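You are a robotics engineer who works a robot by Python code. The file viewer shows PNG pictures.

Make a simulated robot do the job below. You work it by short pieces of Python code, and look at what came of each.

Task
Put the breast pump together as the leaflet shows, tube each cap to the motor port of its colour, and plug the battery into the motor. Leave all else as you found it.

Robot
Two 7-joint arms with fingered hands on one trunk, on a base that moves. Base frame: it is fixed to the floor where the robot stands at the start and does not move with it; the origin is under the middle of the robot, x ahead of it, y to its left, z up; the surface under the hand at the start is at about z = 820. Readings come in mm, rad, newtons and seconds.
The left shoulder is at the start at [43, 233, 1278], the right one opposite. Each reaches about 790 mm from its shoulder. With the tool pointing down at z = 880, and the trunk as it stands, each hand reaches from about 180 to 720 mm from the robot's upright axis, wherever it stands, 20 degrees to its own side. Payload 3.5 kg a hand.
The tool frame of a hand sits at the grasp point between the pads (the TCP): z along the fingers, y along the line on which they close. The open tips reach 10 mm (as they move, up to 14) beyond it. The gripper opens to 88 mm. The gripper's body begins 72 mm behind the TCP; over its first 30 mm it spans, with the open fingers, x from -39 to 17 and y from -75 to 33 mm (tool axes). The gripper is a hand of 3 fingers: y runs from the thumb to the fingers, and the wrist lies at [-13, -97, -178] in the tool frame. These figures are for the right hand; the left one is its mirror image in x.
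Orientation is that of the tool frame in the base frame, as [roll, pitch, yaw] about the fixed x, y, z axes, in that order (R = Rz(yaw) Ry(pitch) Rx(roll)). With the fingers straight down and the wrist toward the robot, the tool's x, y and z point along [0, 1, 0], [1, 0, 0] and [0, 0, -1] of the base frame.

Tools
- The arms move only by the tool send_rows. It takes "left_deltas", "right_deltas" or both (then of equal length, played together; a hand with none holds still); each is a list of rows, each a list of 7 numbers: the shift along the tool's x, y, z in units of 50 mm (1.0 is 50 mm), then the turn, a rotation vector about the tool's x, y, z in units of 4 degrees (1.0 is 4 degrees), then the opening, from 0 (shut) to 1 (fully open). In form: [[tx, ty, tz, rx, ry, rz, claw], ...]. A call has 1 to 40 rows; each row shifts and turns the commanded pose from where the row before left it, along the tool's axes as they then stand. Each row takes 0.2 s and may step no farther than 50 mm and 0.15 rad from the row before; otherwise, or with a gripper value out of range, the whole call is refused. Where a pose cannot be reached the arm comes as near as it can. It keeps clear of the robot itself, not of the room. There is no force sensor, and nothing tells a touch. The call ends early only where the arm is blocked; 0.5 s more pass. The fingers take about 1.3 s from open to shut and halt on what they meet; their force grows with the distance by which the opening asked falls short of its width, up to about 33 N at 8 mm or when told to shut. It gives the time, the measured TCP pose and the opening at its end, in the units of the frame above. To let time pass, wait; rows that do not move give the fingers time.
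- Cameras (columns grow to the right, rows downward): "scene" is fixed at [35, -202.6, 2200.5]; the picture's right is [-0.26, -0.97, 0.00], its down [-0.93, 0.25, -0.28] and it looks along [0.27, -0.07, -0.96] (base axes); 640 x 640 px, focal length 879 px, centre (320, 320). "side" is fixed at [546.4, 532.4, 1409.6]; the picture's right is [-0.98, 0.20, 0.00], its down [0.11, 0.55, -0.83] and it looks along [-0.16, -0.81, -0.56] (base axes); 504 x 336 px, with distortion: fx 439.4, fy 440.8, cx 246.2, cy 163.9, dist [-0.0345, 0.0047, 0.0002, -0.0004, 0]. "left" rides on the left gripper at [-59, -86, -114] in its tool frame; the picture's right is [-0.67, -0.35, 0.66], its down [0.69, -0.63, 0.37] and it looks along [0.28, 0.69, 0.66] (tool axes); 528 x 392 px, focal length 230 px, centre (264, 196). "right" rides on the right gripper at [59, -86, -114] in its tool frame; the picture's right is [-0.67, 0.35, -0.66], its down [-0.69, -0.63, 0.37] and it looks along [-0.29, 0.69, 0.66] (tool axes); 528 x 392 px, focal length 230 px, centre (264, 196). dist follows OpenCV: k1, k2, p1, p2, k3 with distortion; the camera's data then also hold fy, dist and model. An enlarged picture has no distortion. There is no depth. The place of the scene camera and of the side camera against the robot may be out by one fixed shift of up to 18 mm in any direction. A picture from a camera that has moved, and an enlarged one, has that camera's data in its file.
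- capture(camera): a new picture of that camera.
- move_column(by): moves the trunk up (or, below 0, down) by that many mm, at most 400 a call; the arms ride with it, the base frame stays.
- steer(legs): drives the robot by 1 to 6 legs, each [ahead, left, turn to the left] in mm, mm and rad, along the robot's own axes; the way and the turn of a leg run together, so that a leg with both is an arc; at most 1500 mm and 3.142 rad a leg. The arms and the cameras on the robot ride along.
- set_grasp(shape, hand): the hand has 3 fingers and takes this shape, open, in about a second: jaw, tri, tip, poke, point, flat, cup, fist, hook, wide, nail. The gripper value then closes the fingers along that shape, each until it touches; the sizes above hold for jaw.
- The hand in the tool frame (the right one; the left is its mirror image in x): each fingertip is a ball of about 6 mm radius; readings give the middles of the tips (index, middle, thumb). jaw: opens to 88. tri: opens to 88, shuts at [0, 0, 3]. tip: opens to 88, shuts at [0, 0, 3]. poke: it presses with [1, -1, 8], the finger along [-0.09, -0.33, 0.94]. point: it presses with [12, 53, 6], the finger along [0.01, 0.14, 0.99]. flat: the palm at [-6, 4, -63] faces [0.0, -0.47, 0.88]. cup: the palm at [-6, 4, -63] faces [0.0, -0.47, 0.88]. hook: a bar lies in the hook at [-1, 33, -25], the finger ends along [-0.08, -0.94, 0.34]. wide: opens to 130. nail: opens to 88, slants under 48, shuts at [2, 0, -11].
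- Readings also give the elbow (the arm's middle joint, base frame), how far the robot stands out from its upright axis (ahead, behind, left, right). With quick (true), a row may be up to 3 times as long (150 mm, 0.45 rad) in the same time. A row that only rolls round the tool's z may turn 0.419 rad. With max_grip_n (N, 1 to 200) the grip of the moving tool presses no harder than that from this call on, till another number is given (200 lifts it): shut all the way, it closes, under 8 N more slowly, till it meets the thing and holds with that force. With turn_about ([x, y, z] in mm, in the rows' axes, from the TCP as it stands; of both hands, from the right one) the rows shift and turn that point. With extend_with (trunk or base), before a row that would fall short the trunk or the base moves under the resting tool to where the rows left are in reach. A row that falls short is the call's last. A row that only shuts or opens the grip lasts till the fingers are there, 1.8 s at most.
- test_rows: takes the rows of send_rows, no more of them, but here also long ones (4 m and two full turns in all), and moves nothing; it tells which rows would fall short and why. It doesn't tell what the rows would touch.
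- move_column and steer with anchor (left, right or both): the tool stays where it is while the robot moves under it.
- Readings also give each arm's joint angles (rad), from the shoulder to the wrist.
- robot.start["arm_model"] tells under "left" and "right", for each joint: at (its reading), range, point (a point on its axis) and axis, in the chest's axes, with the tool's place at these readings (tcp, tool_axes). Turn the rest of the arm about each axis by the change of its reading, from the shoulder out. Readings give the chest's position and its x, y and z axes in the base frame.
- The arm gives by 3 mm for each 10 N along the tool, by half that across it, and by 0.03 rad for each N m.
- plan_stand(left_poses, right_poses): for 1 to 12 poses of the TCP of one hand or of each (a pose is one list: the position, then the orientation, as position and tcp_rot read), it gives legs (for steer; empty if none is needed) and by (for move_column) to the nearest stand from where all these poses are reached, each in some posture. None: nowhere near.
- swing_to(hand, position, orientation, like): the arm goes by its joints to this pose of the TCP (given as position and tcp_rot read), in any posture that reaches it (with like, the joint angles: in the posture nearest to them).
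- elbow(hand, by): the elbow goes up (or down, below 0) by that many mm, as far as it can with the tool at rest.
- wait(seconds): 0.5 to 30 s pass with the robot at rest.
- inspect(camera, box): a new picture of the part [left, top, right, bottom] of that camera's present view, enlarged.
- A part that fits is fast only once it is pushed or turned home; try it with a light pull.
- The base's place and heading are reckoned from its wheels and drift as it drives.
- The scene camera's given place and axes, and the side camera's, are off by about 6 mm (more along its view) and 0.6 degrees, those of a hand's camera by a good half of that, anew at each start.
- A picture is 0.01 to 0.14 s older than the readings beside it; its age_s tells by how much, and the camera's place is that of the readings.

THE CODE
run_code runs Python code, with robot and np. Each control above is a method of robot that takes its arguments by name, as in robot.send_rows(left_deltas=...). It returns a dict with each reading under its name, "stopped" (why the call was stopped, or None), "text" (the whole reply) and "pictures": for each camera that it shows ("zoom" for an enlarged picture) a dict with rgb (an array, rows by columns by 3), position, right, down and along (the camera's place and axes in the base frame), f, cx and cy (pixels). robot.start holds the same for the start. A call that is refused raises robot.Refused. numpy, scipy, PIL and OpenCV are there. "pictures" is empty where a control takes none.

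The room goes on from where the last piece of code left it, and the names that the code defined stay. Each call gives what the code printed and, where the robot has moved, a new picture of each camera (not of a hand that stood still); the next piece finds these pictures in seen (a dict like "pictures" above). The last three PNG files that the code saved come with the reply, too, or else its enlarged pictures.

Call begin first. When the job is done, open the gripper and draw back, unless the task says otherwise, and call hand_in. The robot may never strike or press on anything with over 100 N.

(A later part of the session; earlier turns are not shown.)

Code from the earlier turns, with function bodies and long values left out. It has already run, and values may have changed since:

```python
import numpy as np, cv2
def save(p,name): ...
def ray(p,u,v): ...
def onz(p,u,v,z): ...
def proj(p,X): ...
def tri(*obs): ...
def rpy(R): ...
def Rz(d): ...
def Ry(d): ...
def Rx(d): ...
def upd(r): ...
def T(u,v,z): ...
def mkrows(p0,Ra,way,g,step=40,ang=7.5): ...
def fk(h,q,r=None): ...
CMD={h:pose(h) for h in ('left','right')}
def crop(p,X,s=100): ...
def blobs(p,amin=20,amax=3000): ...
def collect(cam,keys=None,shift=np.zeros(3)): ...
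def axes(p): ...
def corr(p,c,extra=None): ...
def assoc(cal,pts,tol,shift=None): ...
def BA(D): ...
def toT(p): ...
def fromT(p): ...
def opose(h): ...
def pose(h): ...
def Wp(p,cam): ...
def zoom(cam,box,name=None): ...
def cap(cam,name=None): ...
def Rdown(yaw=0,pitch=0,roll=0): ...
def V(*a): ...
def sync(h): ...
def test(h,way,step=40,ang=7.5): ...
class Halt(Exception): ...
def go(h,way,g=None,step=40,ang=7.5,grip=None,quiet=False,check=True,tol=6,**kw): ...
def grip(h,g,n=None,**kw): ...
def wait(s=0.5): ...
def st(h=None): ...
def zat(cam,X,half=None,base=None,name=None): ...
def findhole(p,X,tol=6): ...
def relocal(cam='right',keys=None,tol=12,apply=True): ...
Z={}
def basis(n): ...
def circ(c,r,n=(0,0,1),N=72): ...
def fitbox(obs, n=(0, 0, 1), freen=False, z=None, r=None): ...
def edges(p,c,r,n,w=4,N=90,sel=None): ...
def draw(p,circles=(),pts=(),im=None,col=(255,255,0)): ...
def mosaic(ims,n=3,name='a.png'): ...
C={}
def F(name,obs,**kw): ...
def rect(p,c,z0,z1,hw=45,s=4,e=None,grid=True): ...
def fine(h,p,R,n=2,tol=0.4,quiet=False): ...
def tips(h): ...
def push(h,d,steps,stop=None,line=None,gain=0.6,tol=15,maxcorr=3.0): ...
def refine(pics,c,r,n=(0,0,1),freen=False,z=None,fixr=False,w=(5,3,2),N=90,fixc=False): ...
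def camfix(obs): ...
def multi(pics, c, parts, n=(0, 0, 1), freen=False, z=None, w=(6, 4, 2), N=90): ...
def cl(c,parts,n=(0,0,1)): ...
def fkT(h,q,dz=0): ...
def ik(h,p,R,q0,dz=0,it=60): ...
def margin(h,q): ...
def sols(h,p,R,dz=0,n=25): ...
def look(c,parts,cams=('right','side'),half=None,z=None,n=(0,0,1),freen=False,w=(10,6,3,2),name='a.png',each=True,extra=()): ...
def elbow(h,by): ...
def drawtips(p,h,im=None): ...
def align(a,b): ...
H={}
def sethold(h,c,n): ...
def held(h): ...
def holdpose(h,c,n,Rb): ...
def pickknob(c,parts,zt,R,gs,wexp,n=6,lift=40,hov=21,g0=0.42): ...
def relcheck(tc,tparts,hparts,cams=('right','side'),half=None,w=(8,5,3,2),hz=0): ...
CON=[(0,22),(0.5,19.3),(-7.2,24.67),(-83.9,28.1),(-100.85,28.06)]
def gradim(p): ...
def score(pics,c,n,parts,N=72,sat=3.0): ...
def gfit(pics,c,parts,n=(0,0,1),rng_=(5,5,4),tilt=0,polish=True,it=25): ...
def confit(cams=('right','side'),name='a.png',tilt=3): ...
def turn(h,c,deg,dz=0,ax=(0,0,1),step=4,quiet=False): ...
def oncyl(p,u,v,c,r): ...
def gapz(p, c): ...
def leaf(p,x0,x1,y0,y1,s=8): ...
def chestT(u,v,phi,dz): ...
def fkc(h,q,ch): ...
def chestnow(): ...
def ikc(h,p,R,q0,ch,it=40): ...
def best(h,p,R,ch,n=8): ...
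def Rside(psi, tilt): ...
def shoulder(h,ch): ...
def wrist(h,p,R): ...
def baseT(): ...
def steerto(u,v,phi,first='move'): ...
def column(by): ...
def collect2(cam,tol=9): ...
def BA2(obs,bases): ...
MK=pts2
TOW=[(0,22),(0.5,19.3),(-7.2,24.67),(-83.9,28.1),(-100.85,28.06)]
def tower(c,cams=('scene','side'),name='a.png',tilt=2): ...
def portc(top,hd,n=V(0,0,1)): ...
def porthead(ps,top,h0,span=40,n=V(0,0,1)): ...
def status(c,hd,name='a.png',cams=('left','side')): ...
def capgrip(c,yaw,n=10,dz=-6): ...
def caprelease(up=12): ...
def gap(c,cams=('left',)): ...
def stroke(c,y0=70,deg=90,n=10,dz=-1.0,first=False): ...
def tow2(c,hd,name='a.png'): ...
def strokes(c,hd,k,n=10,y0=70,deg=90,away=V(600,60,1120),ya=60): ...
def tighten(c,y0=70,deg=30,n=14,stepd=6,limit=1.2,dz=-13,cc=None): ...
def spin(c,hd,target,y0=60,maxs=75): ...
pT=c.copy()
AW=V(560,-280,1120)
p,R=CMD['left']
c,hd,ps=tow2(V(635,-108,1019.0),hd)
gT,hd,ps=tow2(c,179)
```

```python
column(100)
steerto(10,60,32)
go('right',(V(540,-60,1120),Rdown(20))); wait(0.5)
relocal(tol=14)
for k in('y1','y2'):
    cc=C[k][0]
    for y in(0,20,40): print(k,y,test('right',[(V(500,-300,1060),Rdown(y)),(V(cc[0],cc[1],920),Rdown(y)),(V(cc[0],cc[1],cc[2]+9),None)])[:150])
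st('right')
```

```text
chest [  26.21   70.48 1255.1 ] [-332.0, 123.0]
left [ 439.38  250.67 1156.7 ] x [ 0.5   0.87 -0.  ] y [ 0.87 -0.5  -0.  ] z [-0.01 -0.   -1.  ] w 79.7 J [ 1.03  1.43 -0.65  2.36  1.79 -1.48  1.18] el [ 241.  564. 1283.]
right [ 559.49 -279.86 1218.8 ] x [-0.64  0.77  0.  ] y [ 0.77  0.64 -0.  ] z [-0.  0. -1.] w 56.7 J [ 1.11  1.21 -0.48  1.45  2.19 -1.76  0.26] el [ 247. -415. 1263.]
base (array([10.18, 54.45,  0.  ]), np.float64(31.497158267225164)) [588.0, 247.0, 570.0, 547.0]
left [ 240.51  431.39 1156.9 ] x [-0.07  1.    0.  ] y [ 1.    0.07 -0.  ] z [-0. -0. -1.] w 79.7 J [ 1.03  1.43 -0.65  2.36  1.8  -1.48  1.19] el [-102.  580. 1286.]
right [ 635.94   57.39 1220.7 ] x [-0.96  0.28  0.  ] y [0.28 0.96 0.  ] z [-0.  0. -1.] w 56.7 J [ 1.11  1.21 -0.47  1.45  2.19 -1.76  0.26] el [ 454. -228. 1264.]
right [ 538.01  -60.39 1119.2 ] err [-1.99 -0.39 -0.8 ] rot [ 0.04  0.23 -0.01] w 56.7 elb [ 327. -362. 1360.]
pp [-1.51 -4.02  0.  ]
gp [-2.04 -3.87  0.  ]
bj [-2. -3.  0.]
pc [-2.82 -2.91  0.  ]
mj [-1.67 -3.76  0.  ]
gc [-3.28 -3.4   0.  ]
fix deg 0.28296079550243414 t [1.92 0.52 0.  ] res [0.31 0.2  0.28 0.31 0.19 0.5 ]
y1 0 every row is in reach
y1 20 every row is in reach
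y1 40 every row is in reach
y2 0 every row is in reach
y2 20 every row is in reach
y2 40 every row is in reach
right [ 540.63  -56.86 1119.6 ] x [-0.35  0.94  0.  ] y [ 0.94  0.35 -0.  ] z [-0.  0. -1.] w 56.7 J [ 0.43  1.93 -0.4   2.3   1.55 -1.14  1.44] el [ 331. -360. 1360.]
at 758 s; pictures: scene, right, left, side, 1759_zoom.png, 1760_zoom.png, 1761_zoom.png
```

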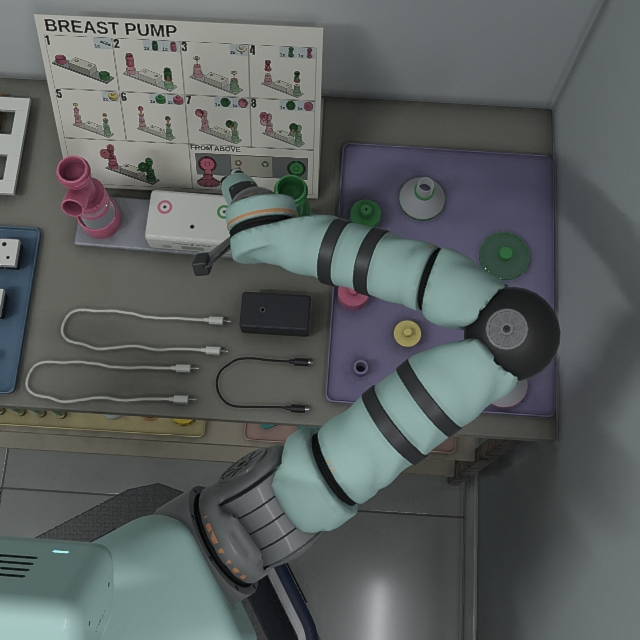

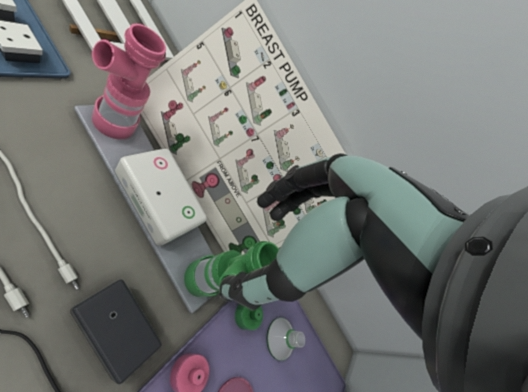

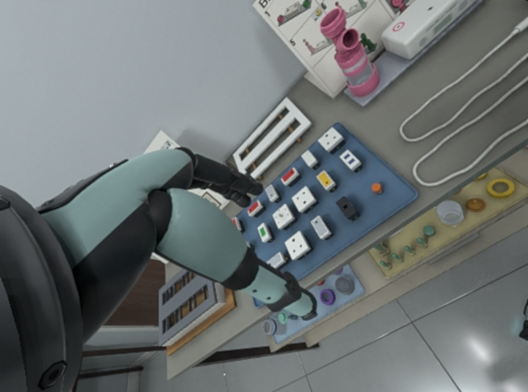

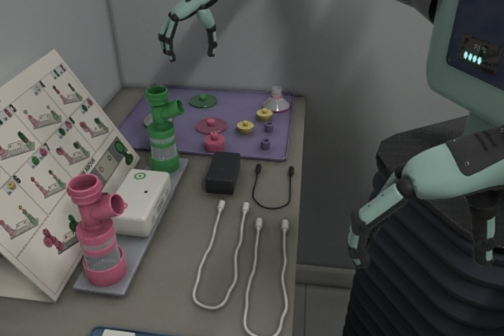

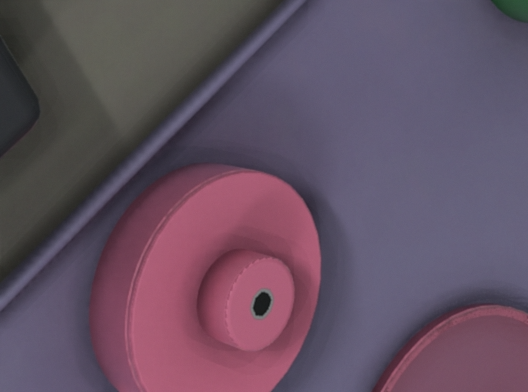

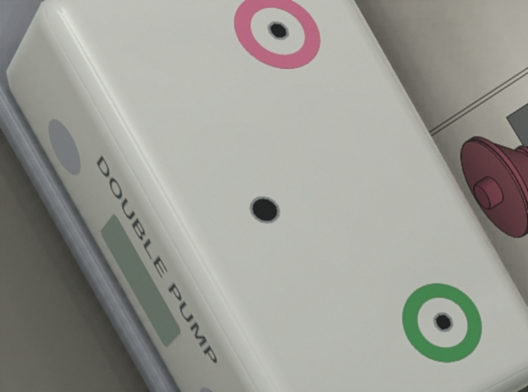

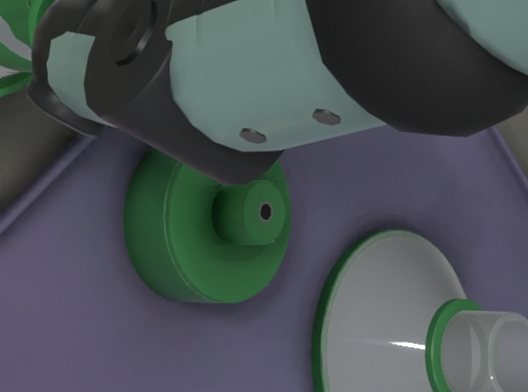

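```python
DIA=[(0,21.6)]
c=C['y2'][0]; R=Rdown(20)
go('right',[(V(500,-300,1060),R),(V(c[0],c[1],920),R)],g=0.38)
fs,ps=pickknob(c,DIA,c[2]+10.4,R,(0.25,0.17,0.06),11,g0=0.38,lift=25)
```

```text
right [ 432.51 -375.69  918.7 ] err [-1.99  1.57 -1.3 ] rot [-0.12 -0.01 -0.13] w 33.3 elb [ 271. -385. 1374.]
fine right [ 435.27 -377.79  873.4 ] err [ 0.76 -0.53 -1.86] rot [-0.01  0.03 -0.01] elb [ 313. -381. 1335.]
  right [ 435.66 -376.66  843.86] d [1.16 0.59 0.  ] (63, 78)
  side [ 434.37 -376.84  843.86] d [-0.14  0.42  0.  ] (70, 82)
fine right [ 434.81 -376.79  854.5 ] err [-0.51  0.06  0.24] rot [-0.01  0.03 -0.13] elb [ 330. -376. 1319.]
8.3 [[7.2, 10.7, 3.3], [-6.9, 10.0, 3.0], [0.6, -9.5, 1.6]]
right [ 435.27 -374.5   880.7 ] err [0.47 2.29 1.2 ] rot [ 0.28 -0.09  0.06] w 7.1 elb [ 311. -380. 1342.]
7.1 [[7.1, 10.3, 4.4], [-7.0, 8.7, 2.8], [0.0, -8.9, 2.4]]
  [ 435.94 -374.34  868.51] d [ 0.47 -0.28 -1.16] n [0. 0. 1.] (61, 82)
at 768 s; pictures: scene, right, side, b.png, a.png
```

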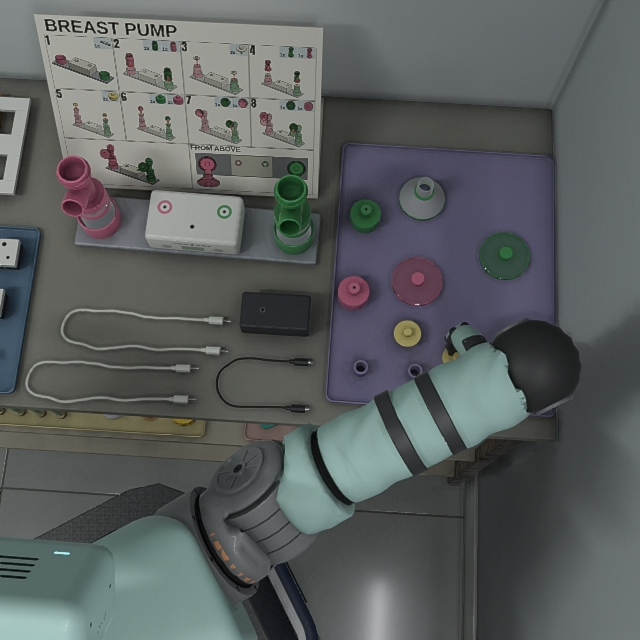

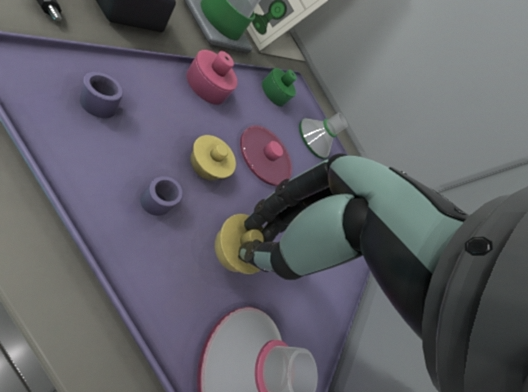

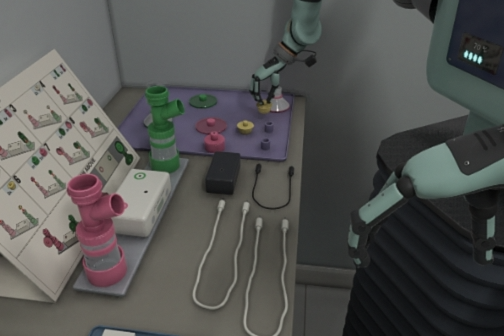

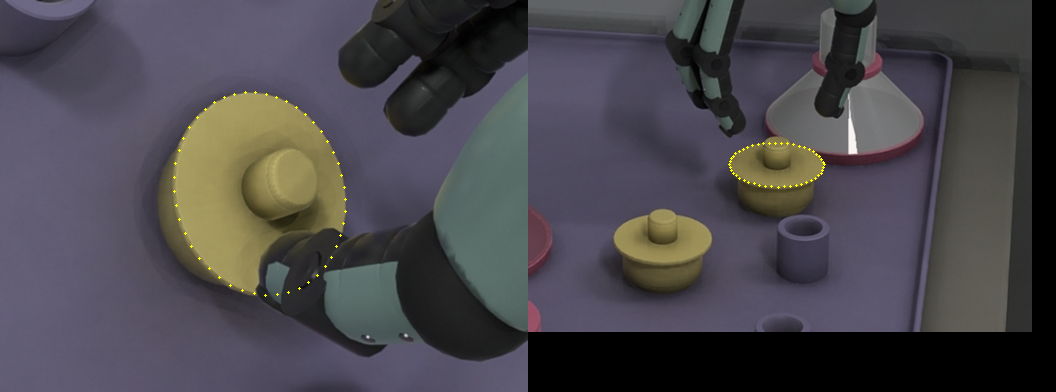

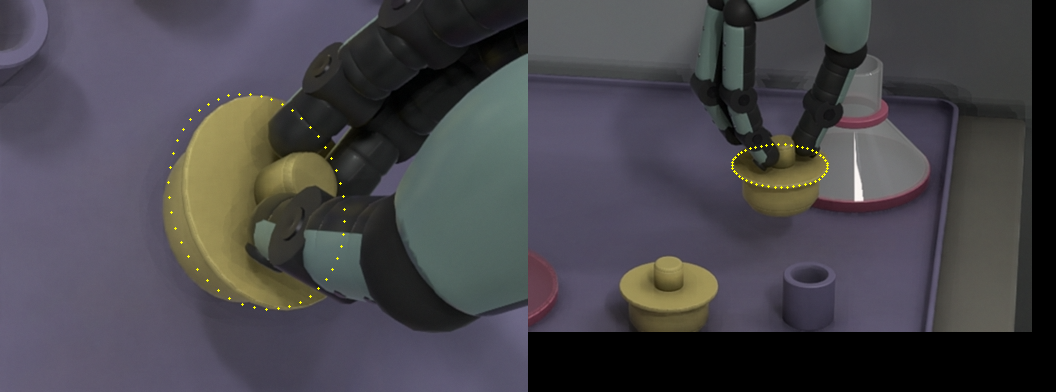

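```python
y1=C['y1'][0]
f=refine([Z['s4'],Z['d4']],y1+V(0,0,10.5),6.2,w=(3,2)); print(f[0]-y1,f[1:])
DIA=[(0,21.6),(f[0][2]-y1[2],f[1])]
def holdfit(parts,cams=('right','side'),tilt=15,h='right',half=None,rng_=(4,4,4),name='a.png',off=0,extra=(),set_=True,it=35):
    c,n=held(h); half=half or {}
    ps=[zat(k,c+n*off,half.get(k,{'right':50,'left':50}.get(k))) for k in cams]
    f=gfit(ps,c,parts,n=n,rng_=rng_,tilt=tilt,it=it); print('held',f[0],'d',f[0]-c,'n deg',f[1]*57.3,f[2])
    mosaic([draw(p,cl(f[0],parts,f[1])+list(extra)) for p in ps],3,name)
    if set_: sethold(h,f[0],f[1])
    return f,ps
f,ps=holdfit(DIA)
```

```text
[-0.07  0.03 10.93] (5.87, array([0., 0., 1.]), (155, 168))
held [ 436.85 -375.53  869.77] d [ 1.38 -1.46  0.1 ] n deg [ 4.33 -0.06 57.14] ((99, 174), 127)
in hand [-1.55  1.1  10.93] [-0.02  0.07 -1.  ]
at 768 s; pictures: a.png
```

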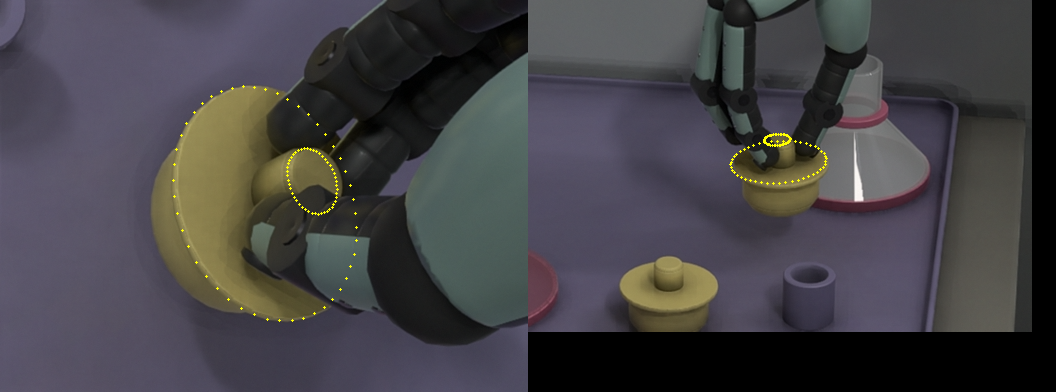

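```python
import time, inspect as _insp
print(st('right')); print(st('left'))
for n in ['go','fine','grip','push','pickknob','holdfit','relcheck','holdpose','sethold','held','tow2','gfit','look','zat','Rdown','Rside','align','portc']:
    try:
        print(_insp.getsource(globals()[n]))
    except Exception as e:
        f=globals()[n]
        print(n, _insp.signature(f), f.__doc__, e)
```

```text
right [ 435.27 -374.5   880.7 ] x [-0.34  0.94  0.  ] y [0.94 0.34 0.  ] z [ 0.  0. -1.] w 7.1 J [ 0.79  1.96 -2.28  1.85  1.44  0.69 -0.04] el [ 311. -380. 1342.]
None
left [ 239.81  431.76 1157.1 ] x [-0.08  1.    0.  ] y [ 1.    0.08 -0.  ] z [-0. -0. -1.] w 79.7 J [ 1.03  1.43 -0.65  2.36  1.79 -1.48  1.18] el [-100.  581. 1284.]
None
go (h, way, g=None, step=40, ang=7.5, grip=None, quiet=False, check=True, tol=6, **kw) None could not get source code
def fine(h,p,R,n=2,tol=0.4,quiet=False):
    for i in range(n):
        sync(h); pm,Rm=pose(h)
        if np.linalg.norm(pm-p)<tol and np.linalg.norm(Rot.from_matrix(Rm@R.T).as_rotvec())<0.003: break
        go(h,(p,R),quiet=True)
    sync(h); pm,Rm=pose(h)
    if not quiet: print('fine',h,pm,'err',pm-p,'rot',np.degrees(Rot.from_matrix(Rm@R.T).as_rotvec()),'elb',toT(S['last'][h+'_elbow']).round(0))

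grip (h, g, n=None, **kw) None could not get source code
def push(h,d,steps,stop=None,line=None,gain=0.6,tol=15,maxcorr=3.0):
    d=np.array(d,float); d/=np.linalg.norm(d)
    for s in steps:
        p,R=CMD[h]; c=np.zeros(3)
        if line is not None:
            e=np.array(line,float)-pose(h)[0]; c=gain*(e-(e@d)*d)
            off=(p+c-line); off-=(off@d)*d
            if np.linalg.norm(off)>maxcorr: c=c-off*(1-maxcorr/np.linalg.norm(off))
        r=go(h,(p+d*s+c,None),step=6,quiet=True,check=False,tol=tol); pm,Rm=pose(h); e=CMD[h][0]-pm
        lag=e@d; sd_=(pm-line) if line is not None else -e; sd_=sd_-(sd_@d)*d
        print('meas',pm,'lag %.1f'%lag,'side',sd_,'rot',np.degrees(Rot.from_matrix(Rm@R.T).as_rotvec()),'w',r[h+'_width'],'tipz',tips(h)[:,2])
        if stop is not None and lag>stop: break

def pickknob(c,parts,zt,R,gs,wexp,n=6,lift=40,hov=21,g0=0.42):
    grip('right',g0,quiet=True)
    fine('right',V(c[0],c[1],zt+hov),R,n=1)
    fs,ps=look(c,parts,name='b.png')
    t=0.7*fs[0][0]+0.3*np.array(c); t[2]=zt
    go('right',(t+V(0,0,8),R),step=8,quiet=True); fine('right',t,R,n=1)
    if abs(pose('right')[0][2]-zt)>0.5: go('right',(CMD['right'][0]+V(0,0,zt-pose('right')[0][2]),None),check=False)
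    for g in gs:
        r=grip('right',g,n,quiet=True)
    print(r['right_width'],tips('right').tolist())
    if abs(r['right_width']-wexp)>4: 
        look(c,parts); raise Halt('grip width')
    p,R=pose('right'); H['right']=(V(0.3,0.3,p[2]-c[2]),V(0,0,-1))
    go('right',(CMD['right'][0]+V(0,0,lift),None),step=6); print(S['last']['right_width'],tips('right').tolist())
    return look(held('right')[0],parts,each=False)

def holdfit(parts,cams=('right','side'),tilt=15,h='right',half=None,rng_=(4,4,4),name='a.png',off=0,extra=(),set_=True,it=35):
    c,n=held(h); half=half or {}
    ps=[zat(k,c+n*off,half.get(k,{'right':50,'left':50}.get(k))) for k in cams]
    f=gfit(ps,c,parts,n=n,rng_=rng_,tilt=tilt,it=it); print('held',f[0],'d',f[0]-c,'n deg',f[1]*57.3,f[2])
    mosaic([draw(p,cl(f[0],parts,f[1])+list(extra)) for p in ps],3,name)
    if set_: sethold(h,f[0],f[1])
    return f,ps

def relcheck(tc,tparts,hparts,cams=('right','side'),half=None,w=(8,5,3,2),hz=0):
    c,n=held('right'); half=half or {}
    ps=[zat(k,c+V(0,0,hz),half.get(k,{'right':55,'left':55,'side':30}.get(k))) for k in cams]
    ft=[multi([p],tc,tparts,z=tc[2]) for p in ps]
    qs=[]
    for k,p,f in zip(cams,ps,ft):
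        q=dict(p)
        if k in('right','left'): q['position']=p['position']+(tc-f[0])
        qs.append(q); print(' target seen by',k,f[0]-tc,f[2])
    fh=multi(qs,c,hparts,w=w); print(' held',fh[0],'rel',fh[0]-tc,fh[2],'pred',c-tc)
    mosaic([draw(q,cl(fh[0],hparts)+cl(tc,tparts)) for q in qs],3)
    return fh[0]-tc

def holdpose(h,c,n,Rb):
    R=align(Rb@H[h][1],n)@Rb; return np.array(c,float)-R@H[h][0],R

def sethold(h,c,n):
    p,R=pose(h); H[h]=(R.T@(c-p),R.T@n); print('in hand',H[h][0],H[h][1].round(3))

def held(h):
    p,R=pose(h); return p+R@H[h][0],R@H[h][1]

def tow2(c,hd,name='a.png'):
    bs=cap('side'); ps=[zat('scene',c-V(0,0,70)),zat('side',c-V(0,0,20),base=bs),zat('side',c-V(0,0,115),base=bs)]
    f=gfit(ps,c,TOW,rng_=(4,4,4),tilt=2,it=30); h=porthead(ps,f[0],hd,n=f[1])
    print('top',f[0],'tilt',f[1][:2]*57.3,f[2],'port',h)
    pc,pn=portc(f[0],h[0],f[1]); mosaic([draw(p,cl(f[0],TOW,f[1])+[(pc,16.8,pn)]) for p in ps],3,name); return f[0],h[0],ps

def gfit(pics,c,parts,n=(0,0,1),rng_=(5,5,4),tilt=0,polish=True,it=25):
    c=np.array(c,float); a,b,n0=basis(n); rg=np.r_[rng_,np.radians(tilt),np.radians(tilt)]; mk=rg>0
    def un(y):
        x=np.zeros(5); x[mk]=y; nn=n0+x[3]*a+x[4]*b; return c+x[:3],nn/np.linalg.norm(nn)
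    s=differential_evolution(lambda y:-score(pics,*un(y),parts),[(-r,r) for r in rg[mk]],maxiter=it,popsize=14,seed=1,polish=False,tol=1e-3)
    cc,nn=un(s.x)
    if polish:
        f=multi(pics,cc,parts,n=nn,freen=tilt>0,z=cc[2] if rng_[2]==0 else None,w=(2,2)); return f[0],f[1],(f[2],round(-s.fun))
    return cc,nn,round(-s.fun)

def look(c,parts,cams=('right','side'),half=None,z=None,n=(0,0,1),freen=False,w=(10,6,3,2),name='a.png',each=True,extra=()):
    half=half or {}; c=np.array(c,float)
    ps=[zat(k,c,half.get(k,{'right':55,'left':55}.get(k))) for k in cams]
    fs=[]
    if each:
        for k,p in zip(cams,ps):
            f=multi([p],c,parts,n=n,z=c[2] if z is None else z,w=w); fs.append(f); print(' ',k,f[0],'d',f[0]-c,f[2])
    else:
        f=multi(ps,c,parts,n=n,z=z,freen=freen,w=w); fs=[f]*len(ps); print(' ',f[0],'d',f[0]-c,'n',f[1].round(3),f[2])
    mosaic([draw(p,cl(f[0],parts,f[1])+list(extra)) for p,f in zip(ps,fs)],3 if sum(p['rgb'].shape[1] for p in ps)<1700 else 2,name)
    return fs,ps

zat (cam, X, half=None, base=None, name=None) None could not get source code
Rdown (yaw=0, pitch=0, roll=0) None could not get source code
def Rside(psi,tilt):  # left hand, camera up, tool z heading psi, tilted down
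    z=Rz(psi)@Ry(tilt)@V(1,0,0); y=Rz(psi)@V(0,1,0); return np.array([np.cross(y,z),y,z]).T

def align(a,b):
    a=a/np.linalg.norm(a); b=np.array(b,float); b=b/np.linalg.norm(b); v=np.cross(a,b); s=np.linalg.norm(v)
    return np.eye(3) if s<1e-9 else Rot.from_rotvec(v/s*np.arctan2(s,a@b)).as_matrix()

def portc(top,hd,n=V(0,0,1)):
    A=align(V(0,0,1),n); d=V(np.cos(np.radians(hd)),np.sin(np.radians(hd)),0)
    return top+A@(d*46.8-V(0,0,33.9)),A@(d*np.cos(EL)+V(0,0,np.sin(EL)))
at 768 s; pictures: none, as the robot has not moved
```

```python
from PIL import Image
ps=cap('scene'); pd=cap('side')
Image.fromarray(ps['rgb']).resize((1280,1280),Image.LANCZOS).save('a.png')
Image.fromarray(pd['rgb']).resize((1512,1008),Image.LANCZOS).save('b.png')
print(DIA); print(CON); print(TOW); print(H); print(pT,gT); print(C); print(MK)
print([k for k in Z])
```

```text
[(0, 21.6), (np.float64(10.926129827068621), 5.87)]
[(0, 22), (0.5, 19.3), (-7.2, 24.67), (-83.9, 28.1), (-100.85, 28.06)]
[(0, 22), (0.5, 19.3), (-7.2, 24.67), (-83.9, 28.1), (-100.85, 28.06)]
{'right': (array([-1.55,  1.1 , 10.93]), array([-0.02,  0.07, -1.  ]))}
[ 642.15  210.9  1018.84] [ 633.   -109.41 1019.03]
{'pconn_top': (array([ 762.43, -231.83,  924.76]), np.float64(22.030272655413384), array([0., 0., 1.])), 'pconn_port': (array([ 717.16, -232.78,  891.39]), np.float64(16.794772384657485), array([-0.9 ,  0.01,  0.43])), 'gsh_stem': (array([ 717.65, -318.12,  882.39]), 13.3, array([0., 0., 1.])), 'pbot': (array([ 722.72, -409.48,  923.5 ]), np.float64(22.332854733898326), array([-0.,  0.,  1.])), 'gbot': (array([ 747.52, -489.45,  923.55]), np.float64(22.132069378424607), array([ 0., -0.,  1.])), 'gcov_knob': (array([ 624.15, -456.94,  843.54]), np.float64(10.057341584541662), array([0., 0., 1.])), 'gconn_top':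 (array([ 531.63, -441.02,  924.4 ]), np.float64(22.01875592413643), array([0., 0., 1.])), 'pcov_knob': (array([ 570.29, -314.93,  843.54]), np.float64(10.26655124742309), array([0., 0., 1.])), 'y1': (array([ 476.59, -301.54,  843.67]), np.float64(21.60912030697489), array([0., 0., 1.])), 'v1': (array([ 416.87, -231.07,  854.65]), np.float64(22.245680869378276), array([-0.,  0.,  1.])), 'v2': (array([ 416.34, -316.52,  854.9 ]), np.float64(22.270206791153434), array([-0.,  0.,  1.])), 'y2': (array([ 434.51, -377.26,  843.86]), np.float64(21.60224158267333), array([0., 0., 1.])), 'psh_stem': (array([ 409.29, -456.3 ,  882.98]), 13.3, array([0., 0., 1.])), 'pring': (array([640.52, 211.4 , 867.14]), np.float64(33.18044975691222), array([0., 0., 1.])), 'gring': (array([ 633.96, -109.34,  867.31]), np.float64(33.05141998640112), array([0., 0., 1.])), 'pB': (array([644.24, 212.9 , 930.54]), 22.1, (0, 0, 1)), 'gB': (array([ 636.18, -111.63,  930.95]), 22.1, (0, 0, 1)), 'gconn_port': (array([ 489.42, -462.31,  891.2 ]), 16.81, array([-0.82, -0.38,  0.43]))}
{'pp': array([650.31,  98.87, 882.14]), 'gp': array([648.4 ,   2.58, 882.18]), 'bj': array([494.84, -70.76, 861.15]), 'pc': array([ 540.01, -212.71,  866.25]), 'mj': array([619.23,  51.29, 882.19]), 'gc': array([ 675.12, -224.52,  866.3 ])}
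['s1', 's2', 's3', 's4', 's5', 's6', 'd1', 'd2', 'd3', 'd4', 'd5', 'd6', 'd7', 's7', 's8', 'a', 'b', 'c', 'a2']
at 768 s; pictures: a.png, b.png
```

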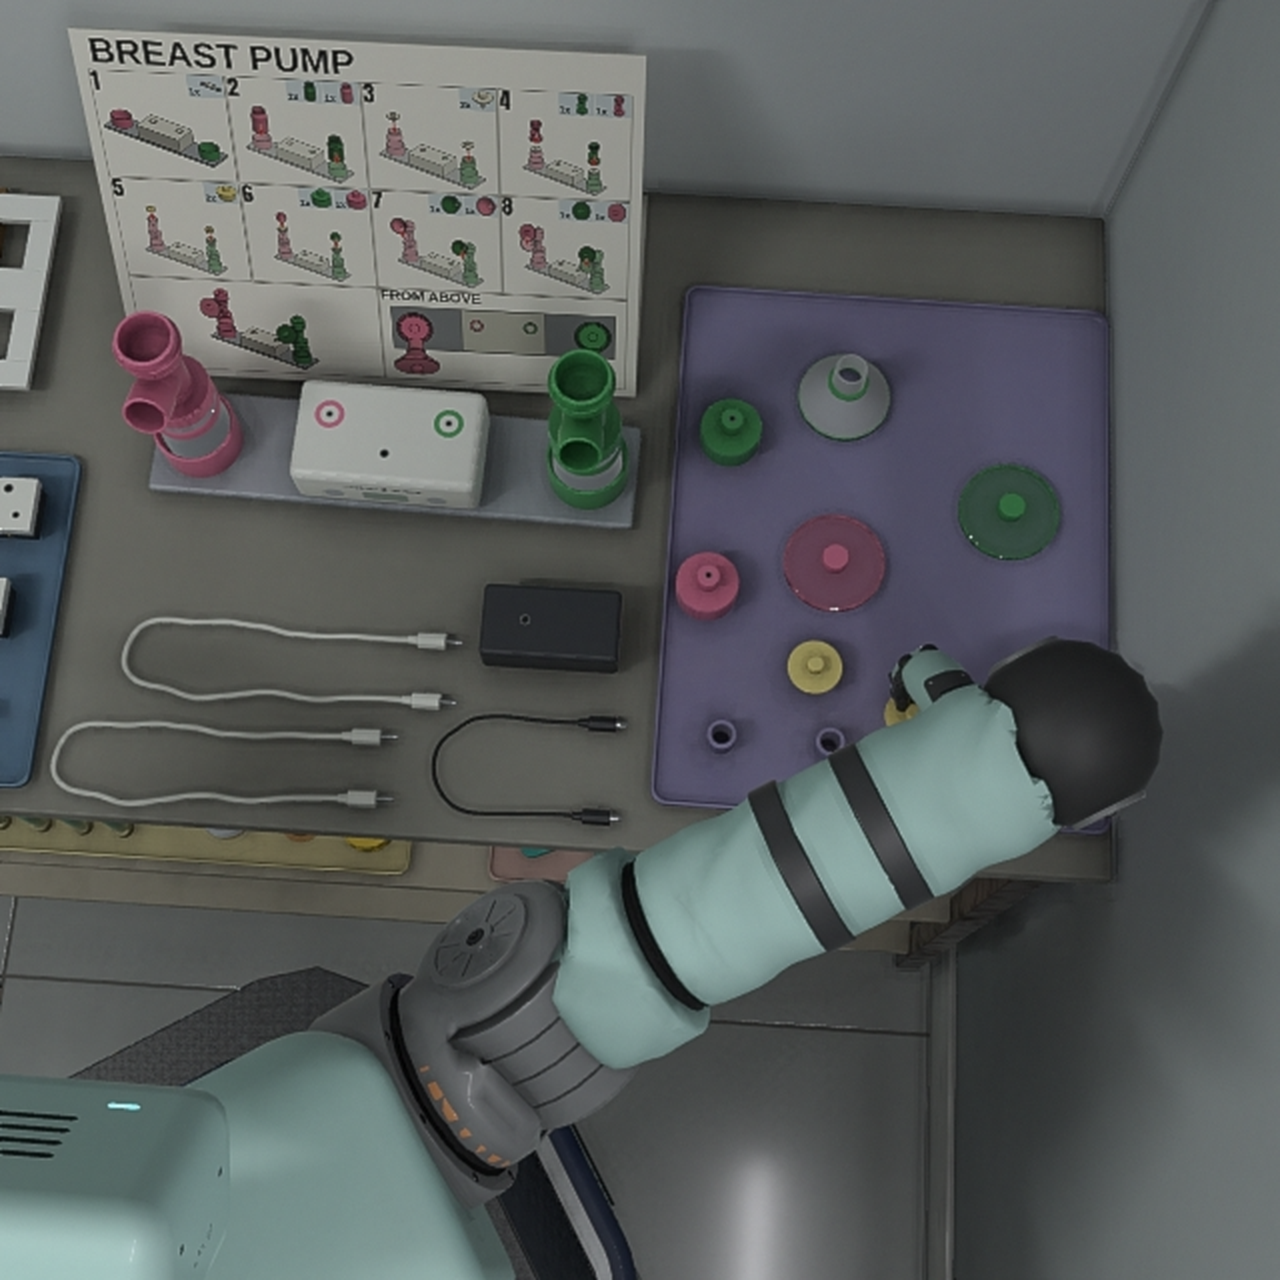

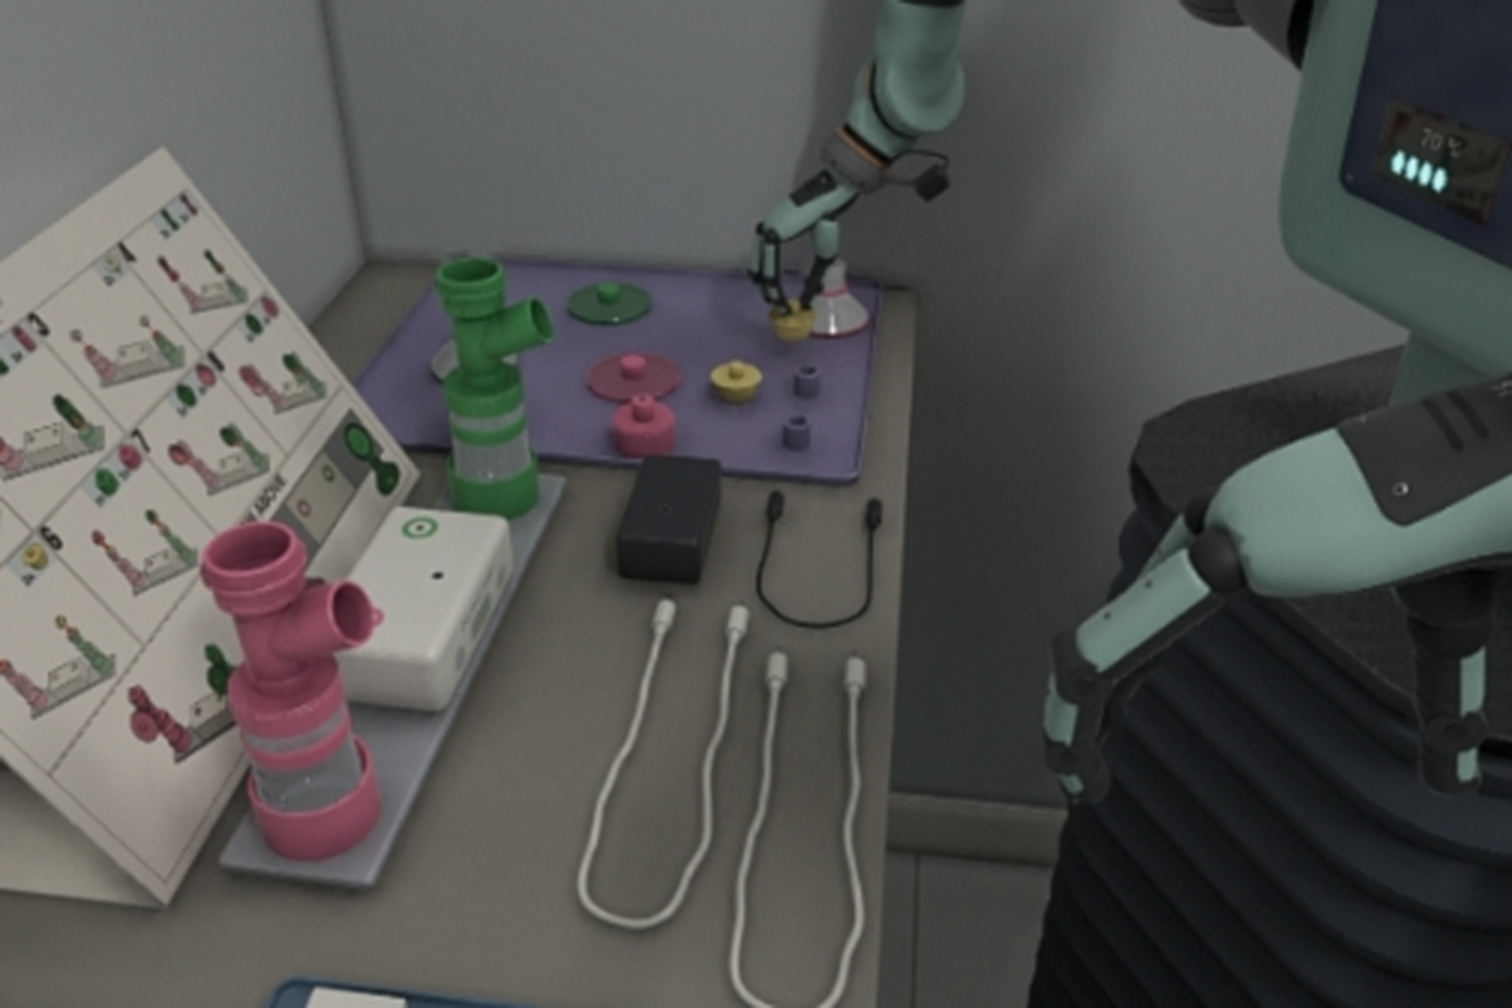

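```python
way=[(V(440,-370,1000),Rdown(20)),(V(520,-250,1100),Rdown(20)),(V(600,-60,1100),Rdown(30)),(V(642,211,1100),Rdown(40)),(V(642,211,1075),Rdown(40))]
print(test('right',way))
go('right',way,step=30)
st('right')
f,ps=holdfit(DIA,cams=('right','side'),tilt=12)
```

```text
right hand would fall short: row 14, 15, 16, 17, 18, 19, 20, 21, 22 (row 14: joint 2, 7 at its end (1 is at the shoulder); short by 13.0 mm and 0.017 rad; another posture of the arm reaches the last pose; with extend_with the robot looks for a place from which the rows are in reach)
Traceback (most recent call last):
  File "code115", line 3, in <module>
    go('right',way,step=30)
    ~~^^^^^^^^^^^^^^^^^^^^^
Halt: right hand would fall short: row 17, 19, 20, 21, 22, 23, 24, 25, 26, 27, 28 (row 17: joint 2, 7 at its end (1 is at the shoulder); short by 21.0 mm and 0.017 rad; another posture of the arm reaches the last pose; with extend_with the robot looks for a place from which the rows are in reach)
at 768 s; pictures: scene, side
```

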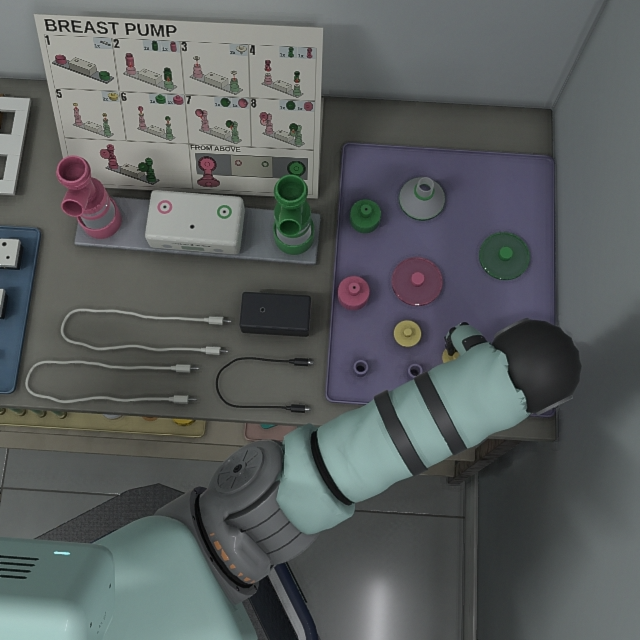

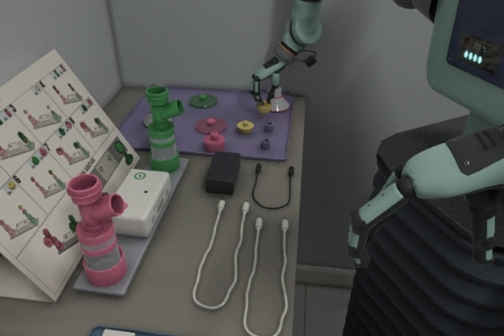

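```python
for way in ([(V(440,-370,940),Rdown(20)),(V(500,-200,980),Rdown(25)),(V(520,0,1020),Rdown(35)),(V(540,170,1075),Rdown(40)),(V(642,211,1075),Rdown(40))],
            [(V(440,-370,940),Rdown(20)),(V(540,-250,1040),Rdown(20)),(V(600,-200,1075),Rdown(20)),(V(633,-109,1075),Rdown(20))],
            [(V(440,-370,940),Rdown(20)),(V(540,-250,1000),Rdown(20))]):
    print(test('right',way))
print(robot.start['arm_model']['right'])
```

```text
right hand would fall short: row 12, 13, 14, 15, 16, 17, 18, 20 (row 12: joint 2, 5 at its end (1 is at the shoulder); short by 33.0 mm and 0.017 rad; another posture of the arm reaches the last pose; with extend_with the robot looks for a place from which the rows are in reach)
every row is in reach
every row is in reach
{'at': [-0.1679, 2.53631, -0.32707, 2.28132, 0.71716, -0.16301, 1.80746], 'range': [[-1.15192, 2.96706], [-0.40143, 2.56563], [-2.56563, 2.56563], [0.03491, 2.51327], [-2.86234, 2.86234], [-2.86234, 2.86234], [-3.00197, 3.00197]], 'point': [[37.4, -171.5, 1.3], [34.1, -238.8, 1.7], [43.2, -290.3, 75.3], [90.4, -419.6, 237.6], [165.2, -425.4, 177.8], [283.8, -398.8, 26.1], [318.9, -398.8, -16.2]], 'axis': [[-0.0007, -0.955, 0.2967], [-0.9863, 0.0496, 0.1576], [0.1015, -0.5706, 0.8149], [0.4403, 0.7603, 0.4775], [0.6101, 0.1369, -0.7804], [0.9674, 0.2033, 0.151], [0.6375, -0.001, -0.7705]], 'slides': [False, False, False, False, False, False, False], 'tcp': [388.7, -386.3, -147.1], 'tool_axes': [[0.0, 1.0, -0.0013], [0.999, 0.0001, 0.0454], [0.0454, -0.0013, -0.999]]}
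at 768 s; pictures: scene, side
```

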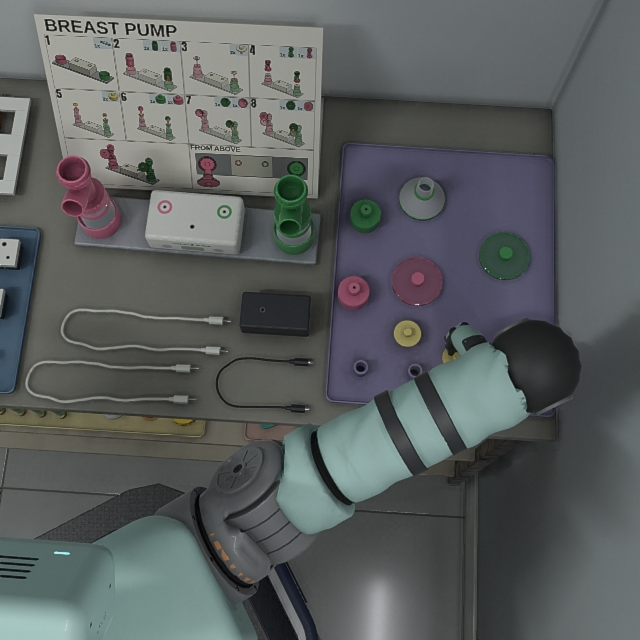

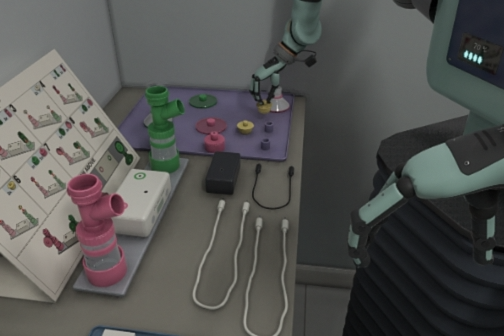

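```python
go('right',[(V(440,-370,940),Rdown(20)),(V(540,-250,1040),Rdown(20)),(V(600,-200,1075),Rdown(20)),(V(633,-109,1075),Rdown(20))],step=30)
st('right')
print(test('right',[(V(640,50,1080),Rdown(30)),(V(642,211,1075),Rdown(40))]))
f,ps=holdfit(DIA,cams=('right','side'),tilt=12)
```

```text
right [ 632.21 -110.69 1078.9 ] err [-0.79 -1.69  3.9 ] rot [ 0.27 -0.06 -0.07] w 7.5 elb [ 354. -223. 1462.]
right [ 632.21 -110.69 1078.9 ] x [-0.34  0.94  0.  ] y [0.94 0.34 0.  ] z [ 0.  0. -1.] w 7.5 J [-0.54  2.57 -0.14  1.87  1.82 -0.06  0.83] el [ 354. -223. 1462.]
right hand would fall short: row 6, 7, 8, 9 (row 6: joint 1, 2 at its end (1 is at the shoulder); short by 33.0 mm and 0.035 rad; another posture of the arm reaches the last pose; with extend_with the robot looks for a place from which the rows are in reach)
held [ 634.37 -111.01 1067.72] d [ 0.58  0.7  -0.24] n deg [ 2.22  0.2  57.26] ((147, 210), 144)
in hand [-1.09  1.89 11.18] [-0.01  0.04 -1.  ]
at 773 s; pictures: scene, right, side, a.png
```

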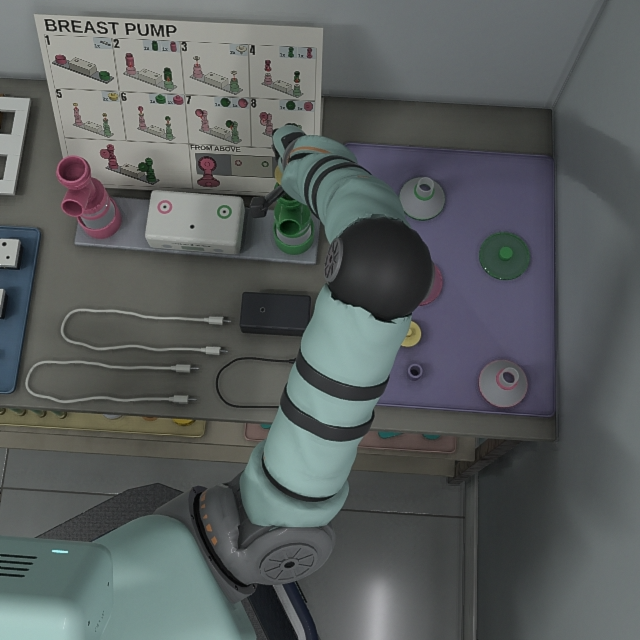

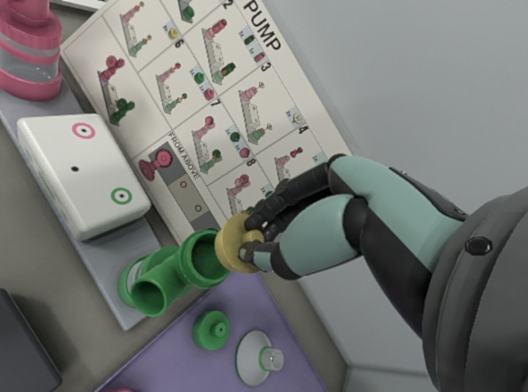

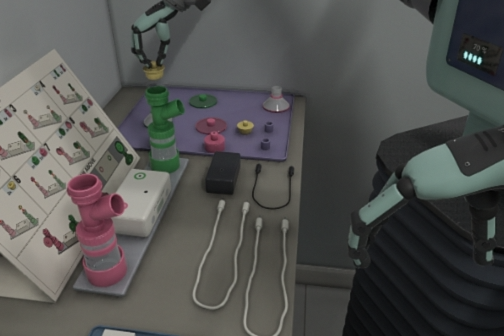

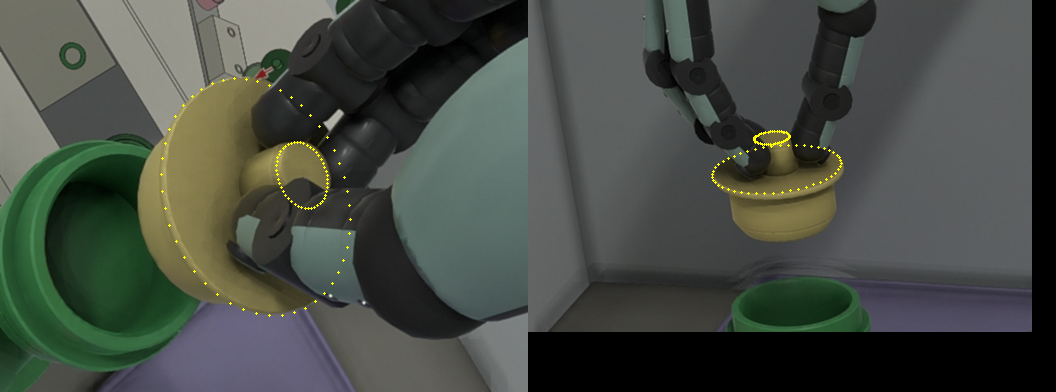

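```python
elbow('right',-120); st('right')
CUP=[(0,22),(0.5,19.3),(-7.2,24.67)]
p,R=holdpose('right',gT+V(0,0,30),V(0,0,1),Rdown(20))
fine('right',p,R)
d=relcheck(gT,CUP,DIA)
```

```text
right [ 633.08 -111.65 1079.6 ] x [-0.34  0.94  0.  ] y [0.94 0.34 0.  ] z [ 0.  0. -1.] w 7.5 J [-1.03  2.03  0.78  1.83  1.54 -0.73  1.03] el [ 347. -340. 1365.]
right [ 633.08 -111.65 1079.6 ] x [-0.34  0.94  0.  ] y [0.94 0.34 0.  ] z [ 0.  0. -1.] w 7.5 J [-1.03  2.03  0.78  1.83  1.54 -0.73  1.03] el [ 347. -340. 1365.]
fine right [ 630.93 -109.44 1059.8 ] err [ 0.51 -0.31 -0.31] rot [-0.09  0.07 -0.06] elb [ 353. -330. 1369.]
 target seen by right [ 0.08 -0.33  0.  ] (149, 173)
 target seen by side [-0.11  0.4   0.  ] (185, 201)
 held [ 631.46 -107.76 1049.79] rel [-1.55  1.65 30.77] (158, 230) pred [ 0.5  -0.34 29.69]
at 775 s; pictures: scene, right, side, a.png
```

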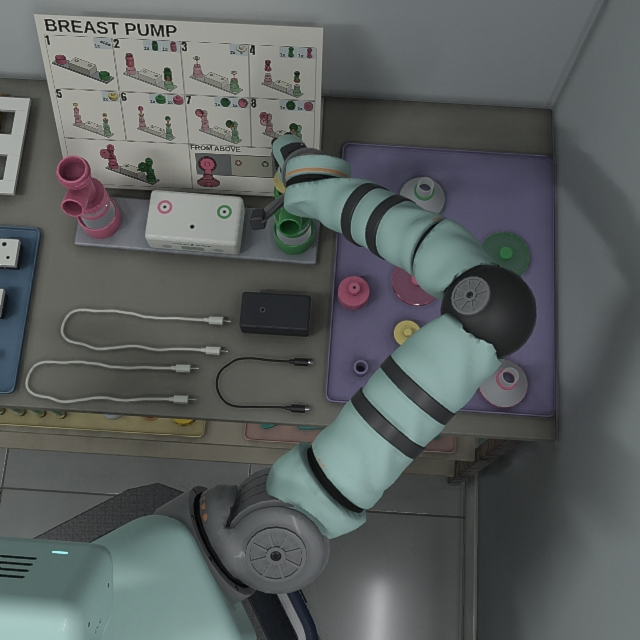

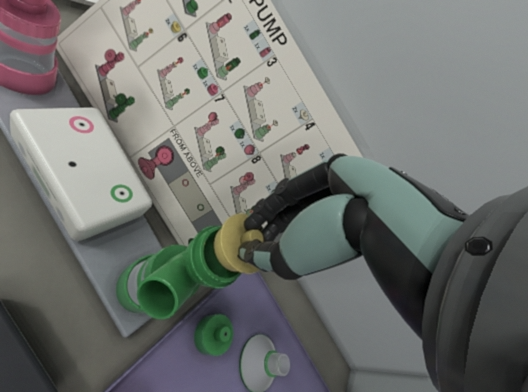

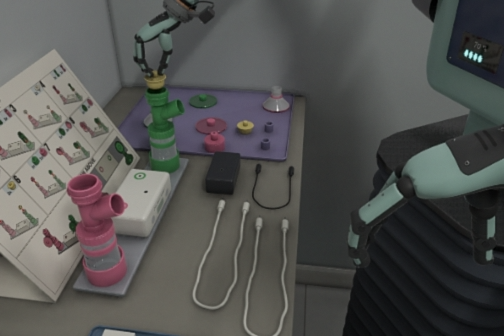

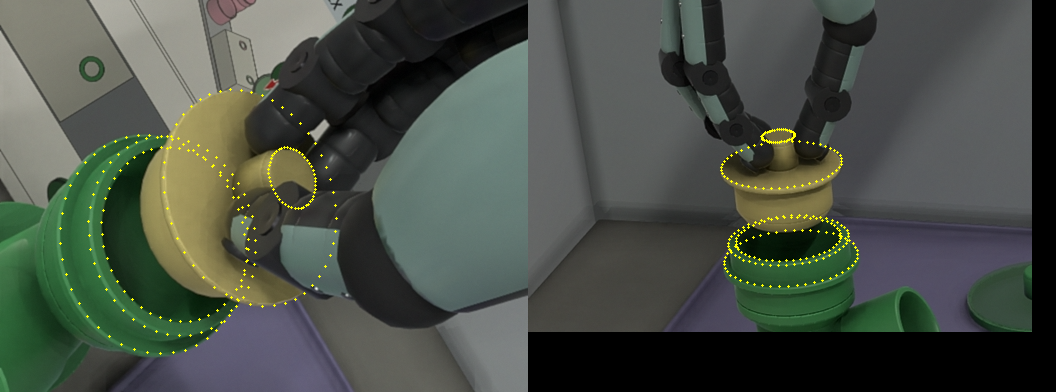

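```python
t=tips('right'); print(t)
def circum(t):
    A=2*(t[1:,:2]-t[0,:2]); b=(t[1:,:2]**2).sum(1)-(t[0,:2]**2).sum(); c=np.linalg.solve(A,b); return c,np.linalg.norm(t[0,:2]-c)
print(circum(t), pose('right')[0], gT)
f,ps=holdfit(DIA+[(-8,17.5)],cams=('right','side','scene'),tilt=6,set_=False)
```

```text
[[ 7.9  9.1  2.6]
 [-7.   8.7  2.8]
 [ 0.6 -9.4  2.2]]
(array([0.65, 1.27]), np.float64(10.668760244056426)) [ 630.93 -109.44 1059.8 ] [ 633.   -109.41 1019.03]
held [ 631.83 -108.08 1049.63] d [-1.68  1.67  0.92] n deg [-2.14  0.08 57.26] ((259, 349), 229)
at 775 s; pictures: a.png
```

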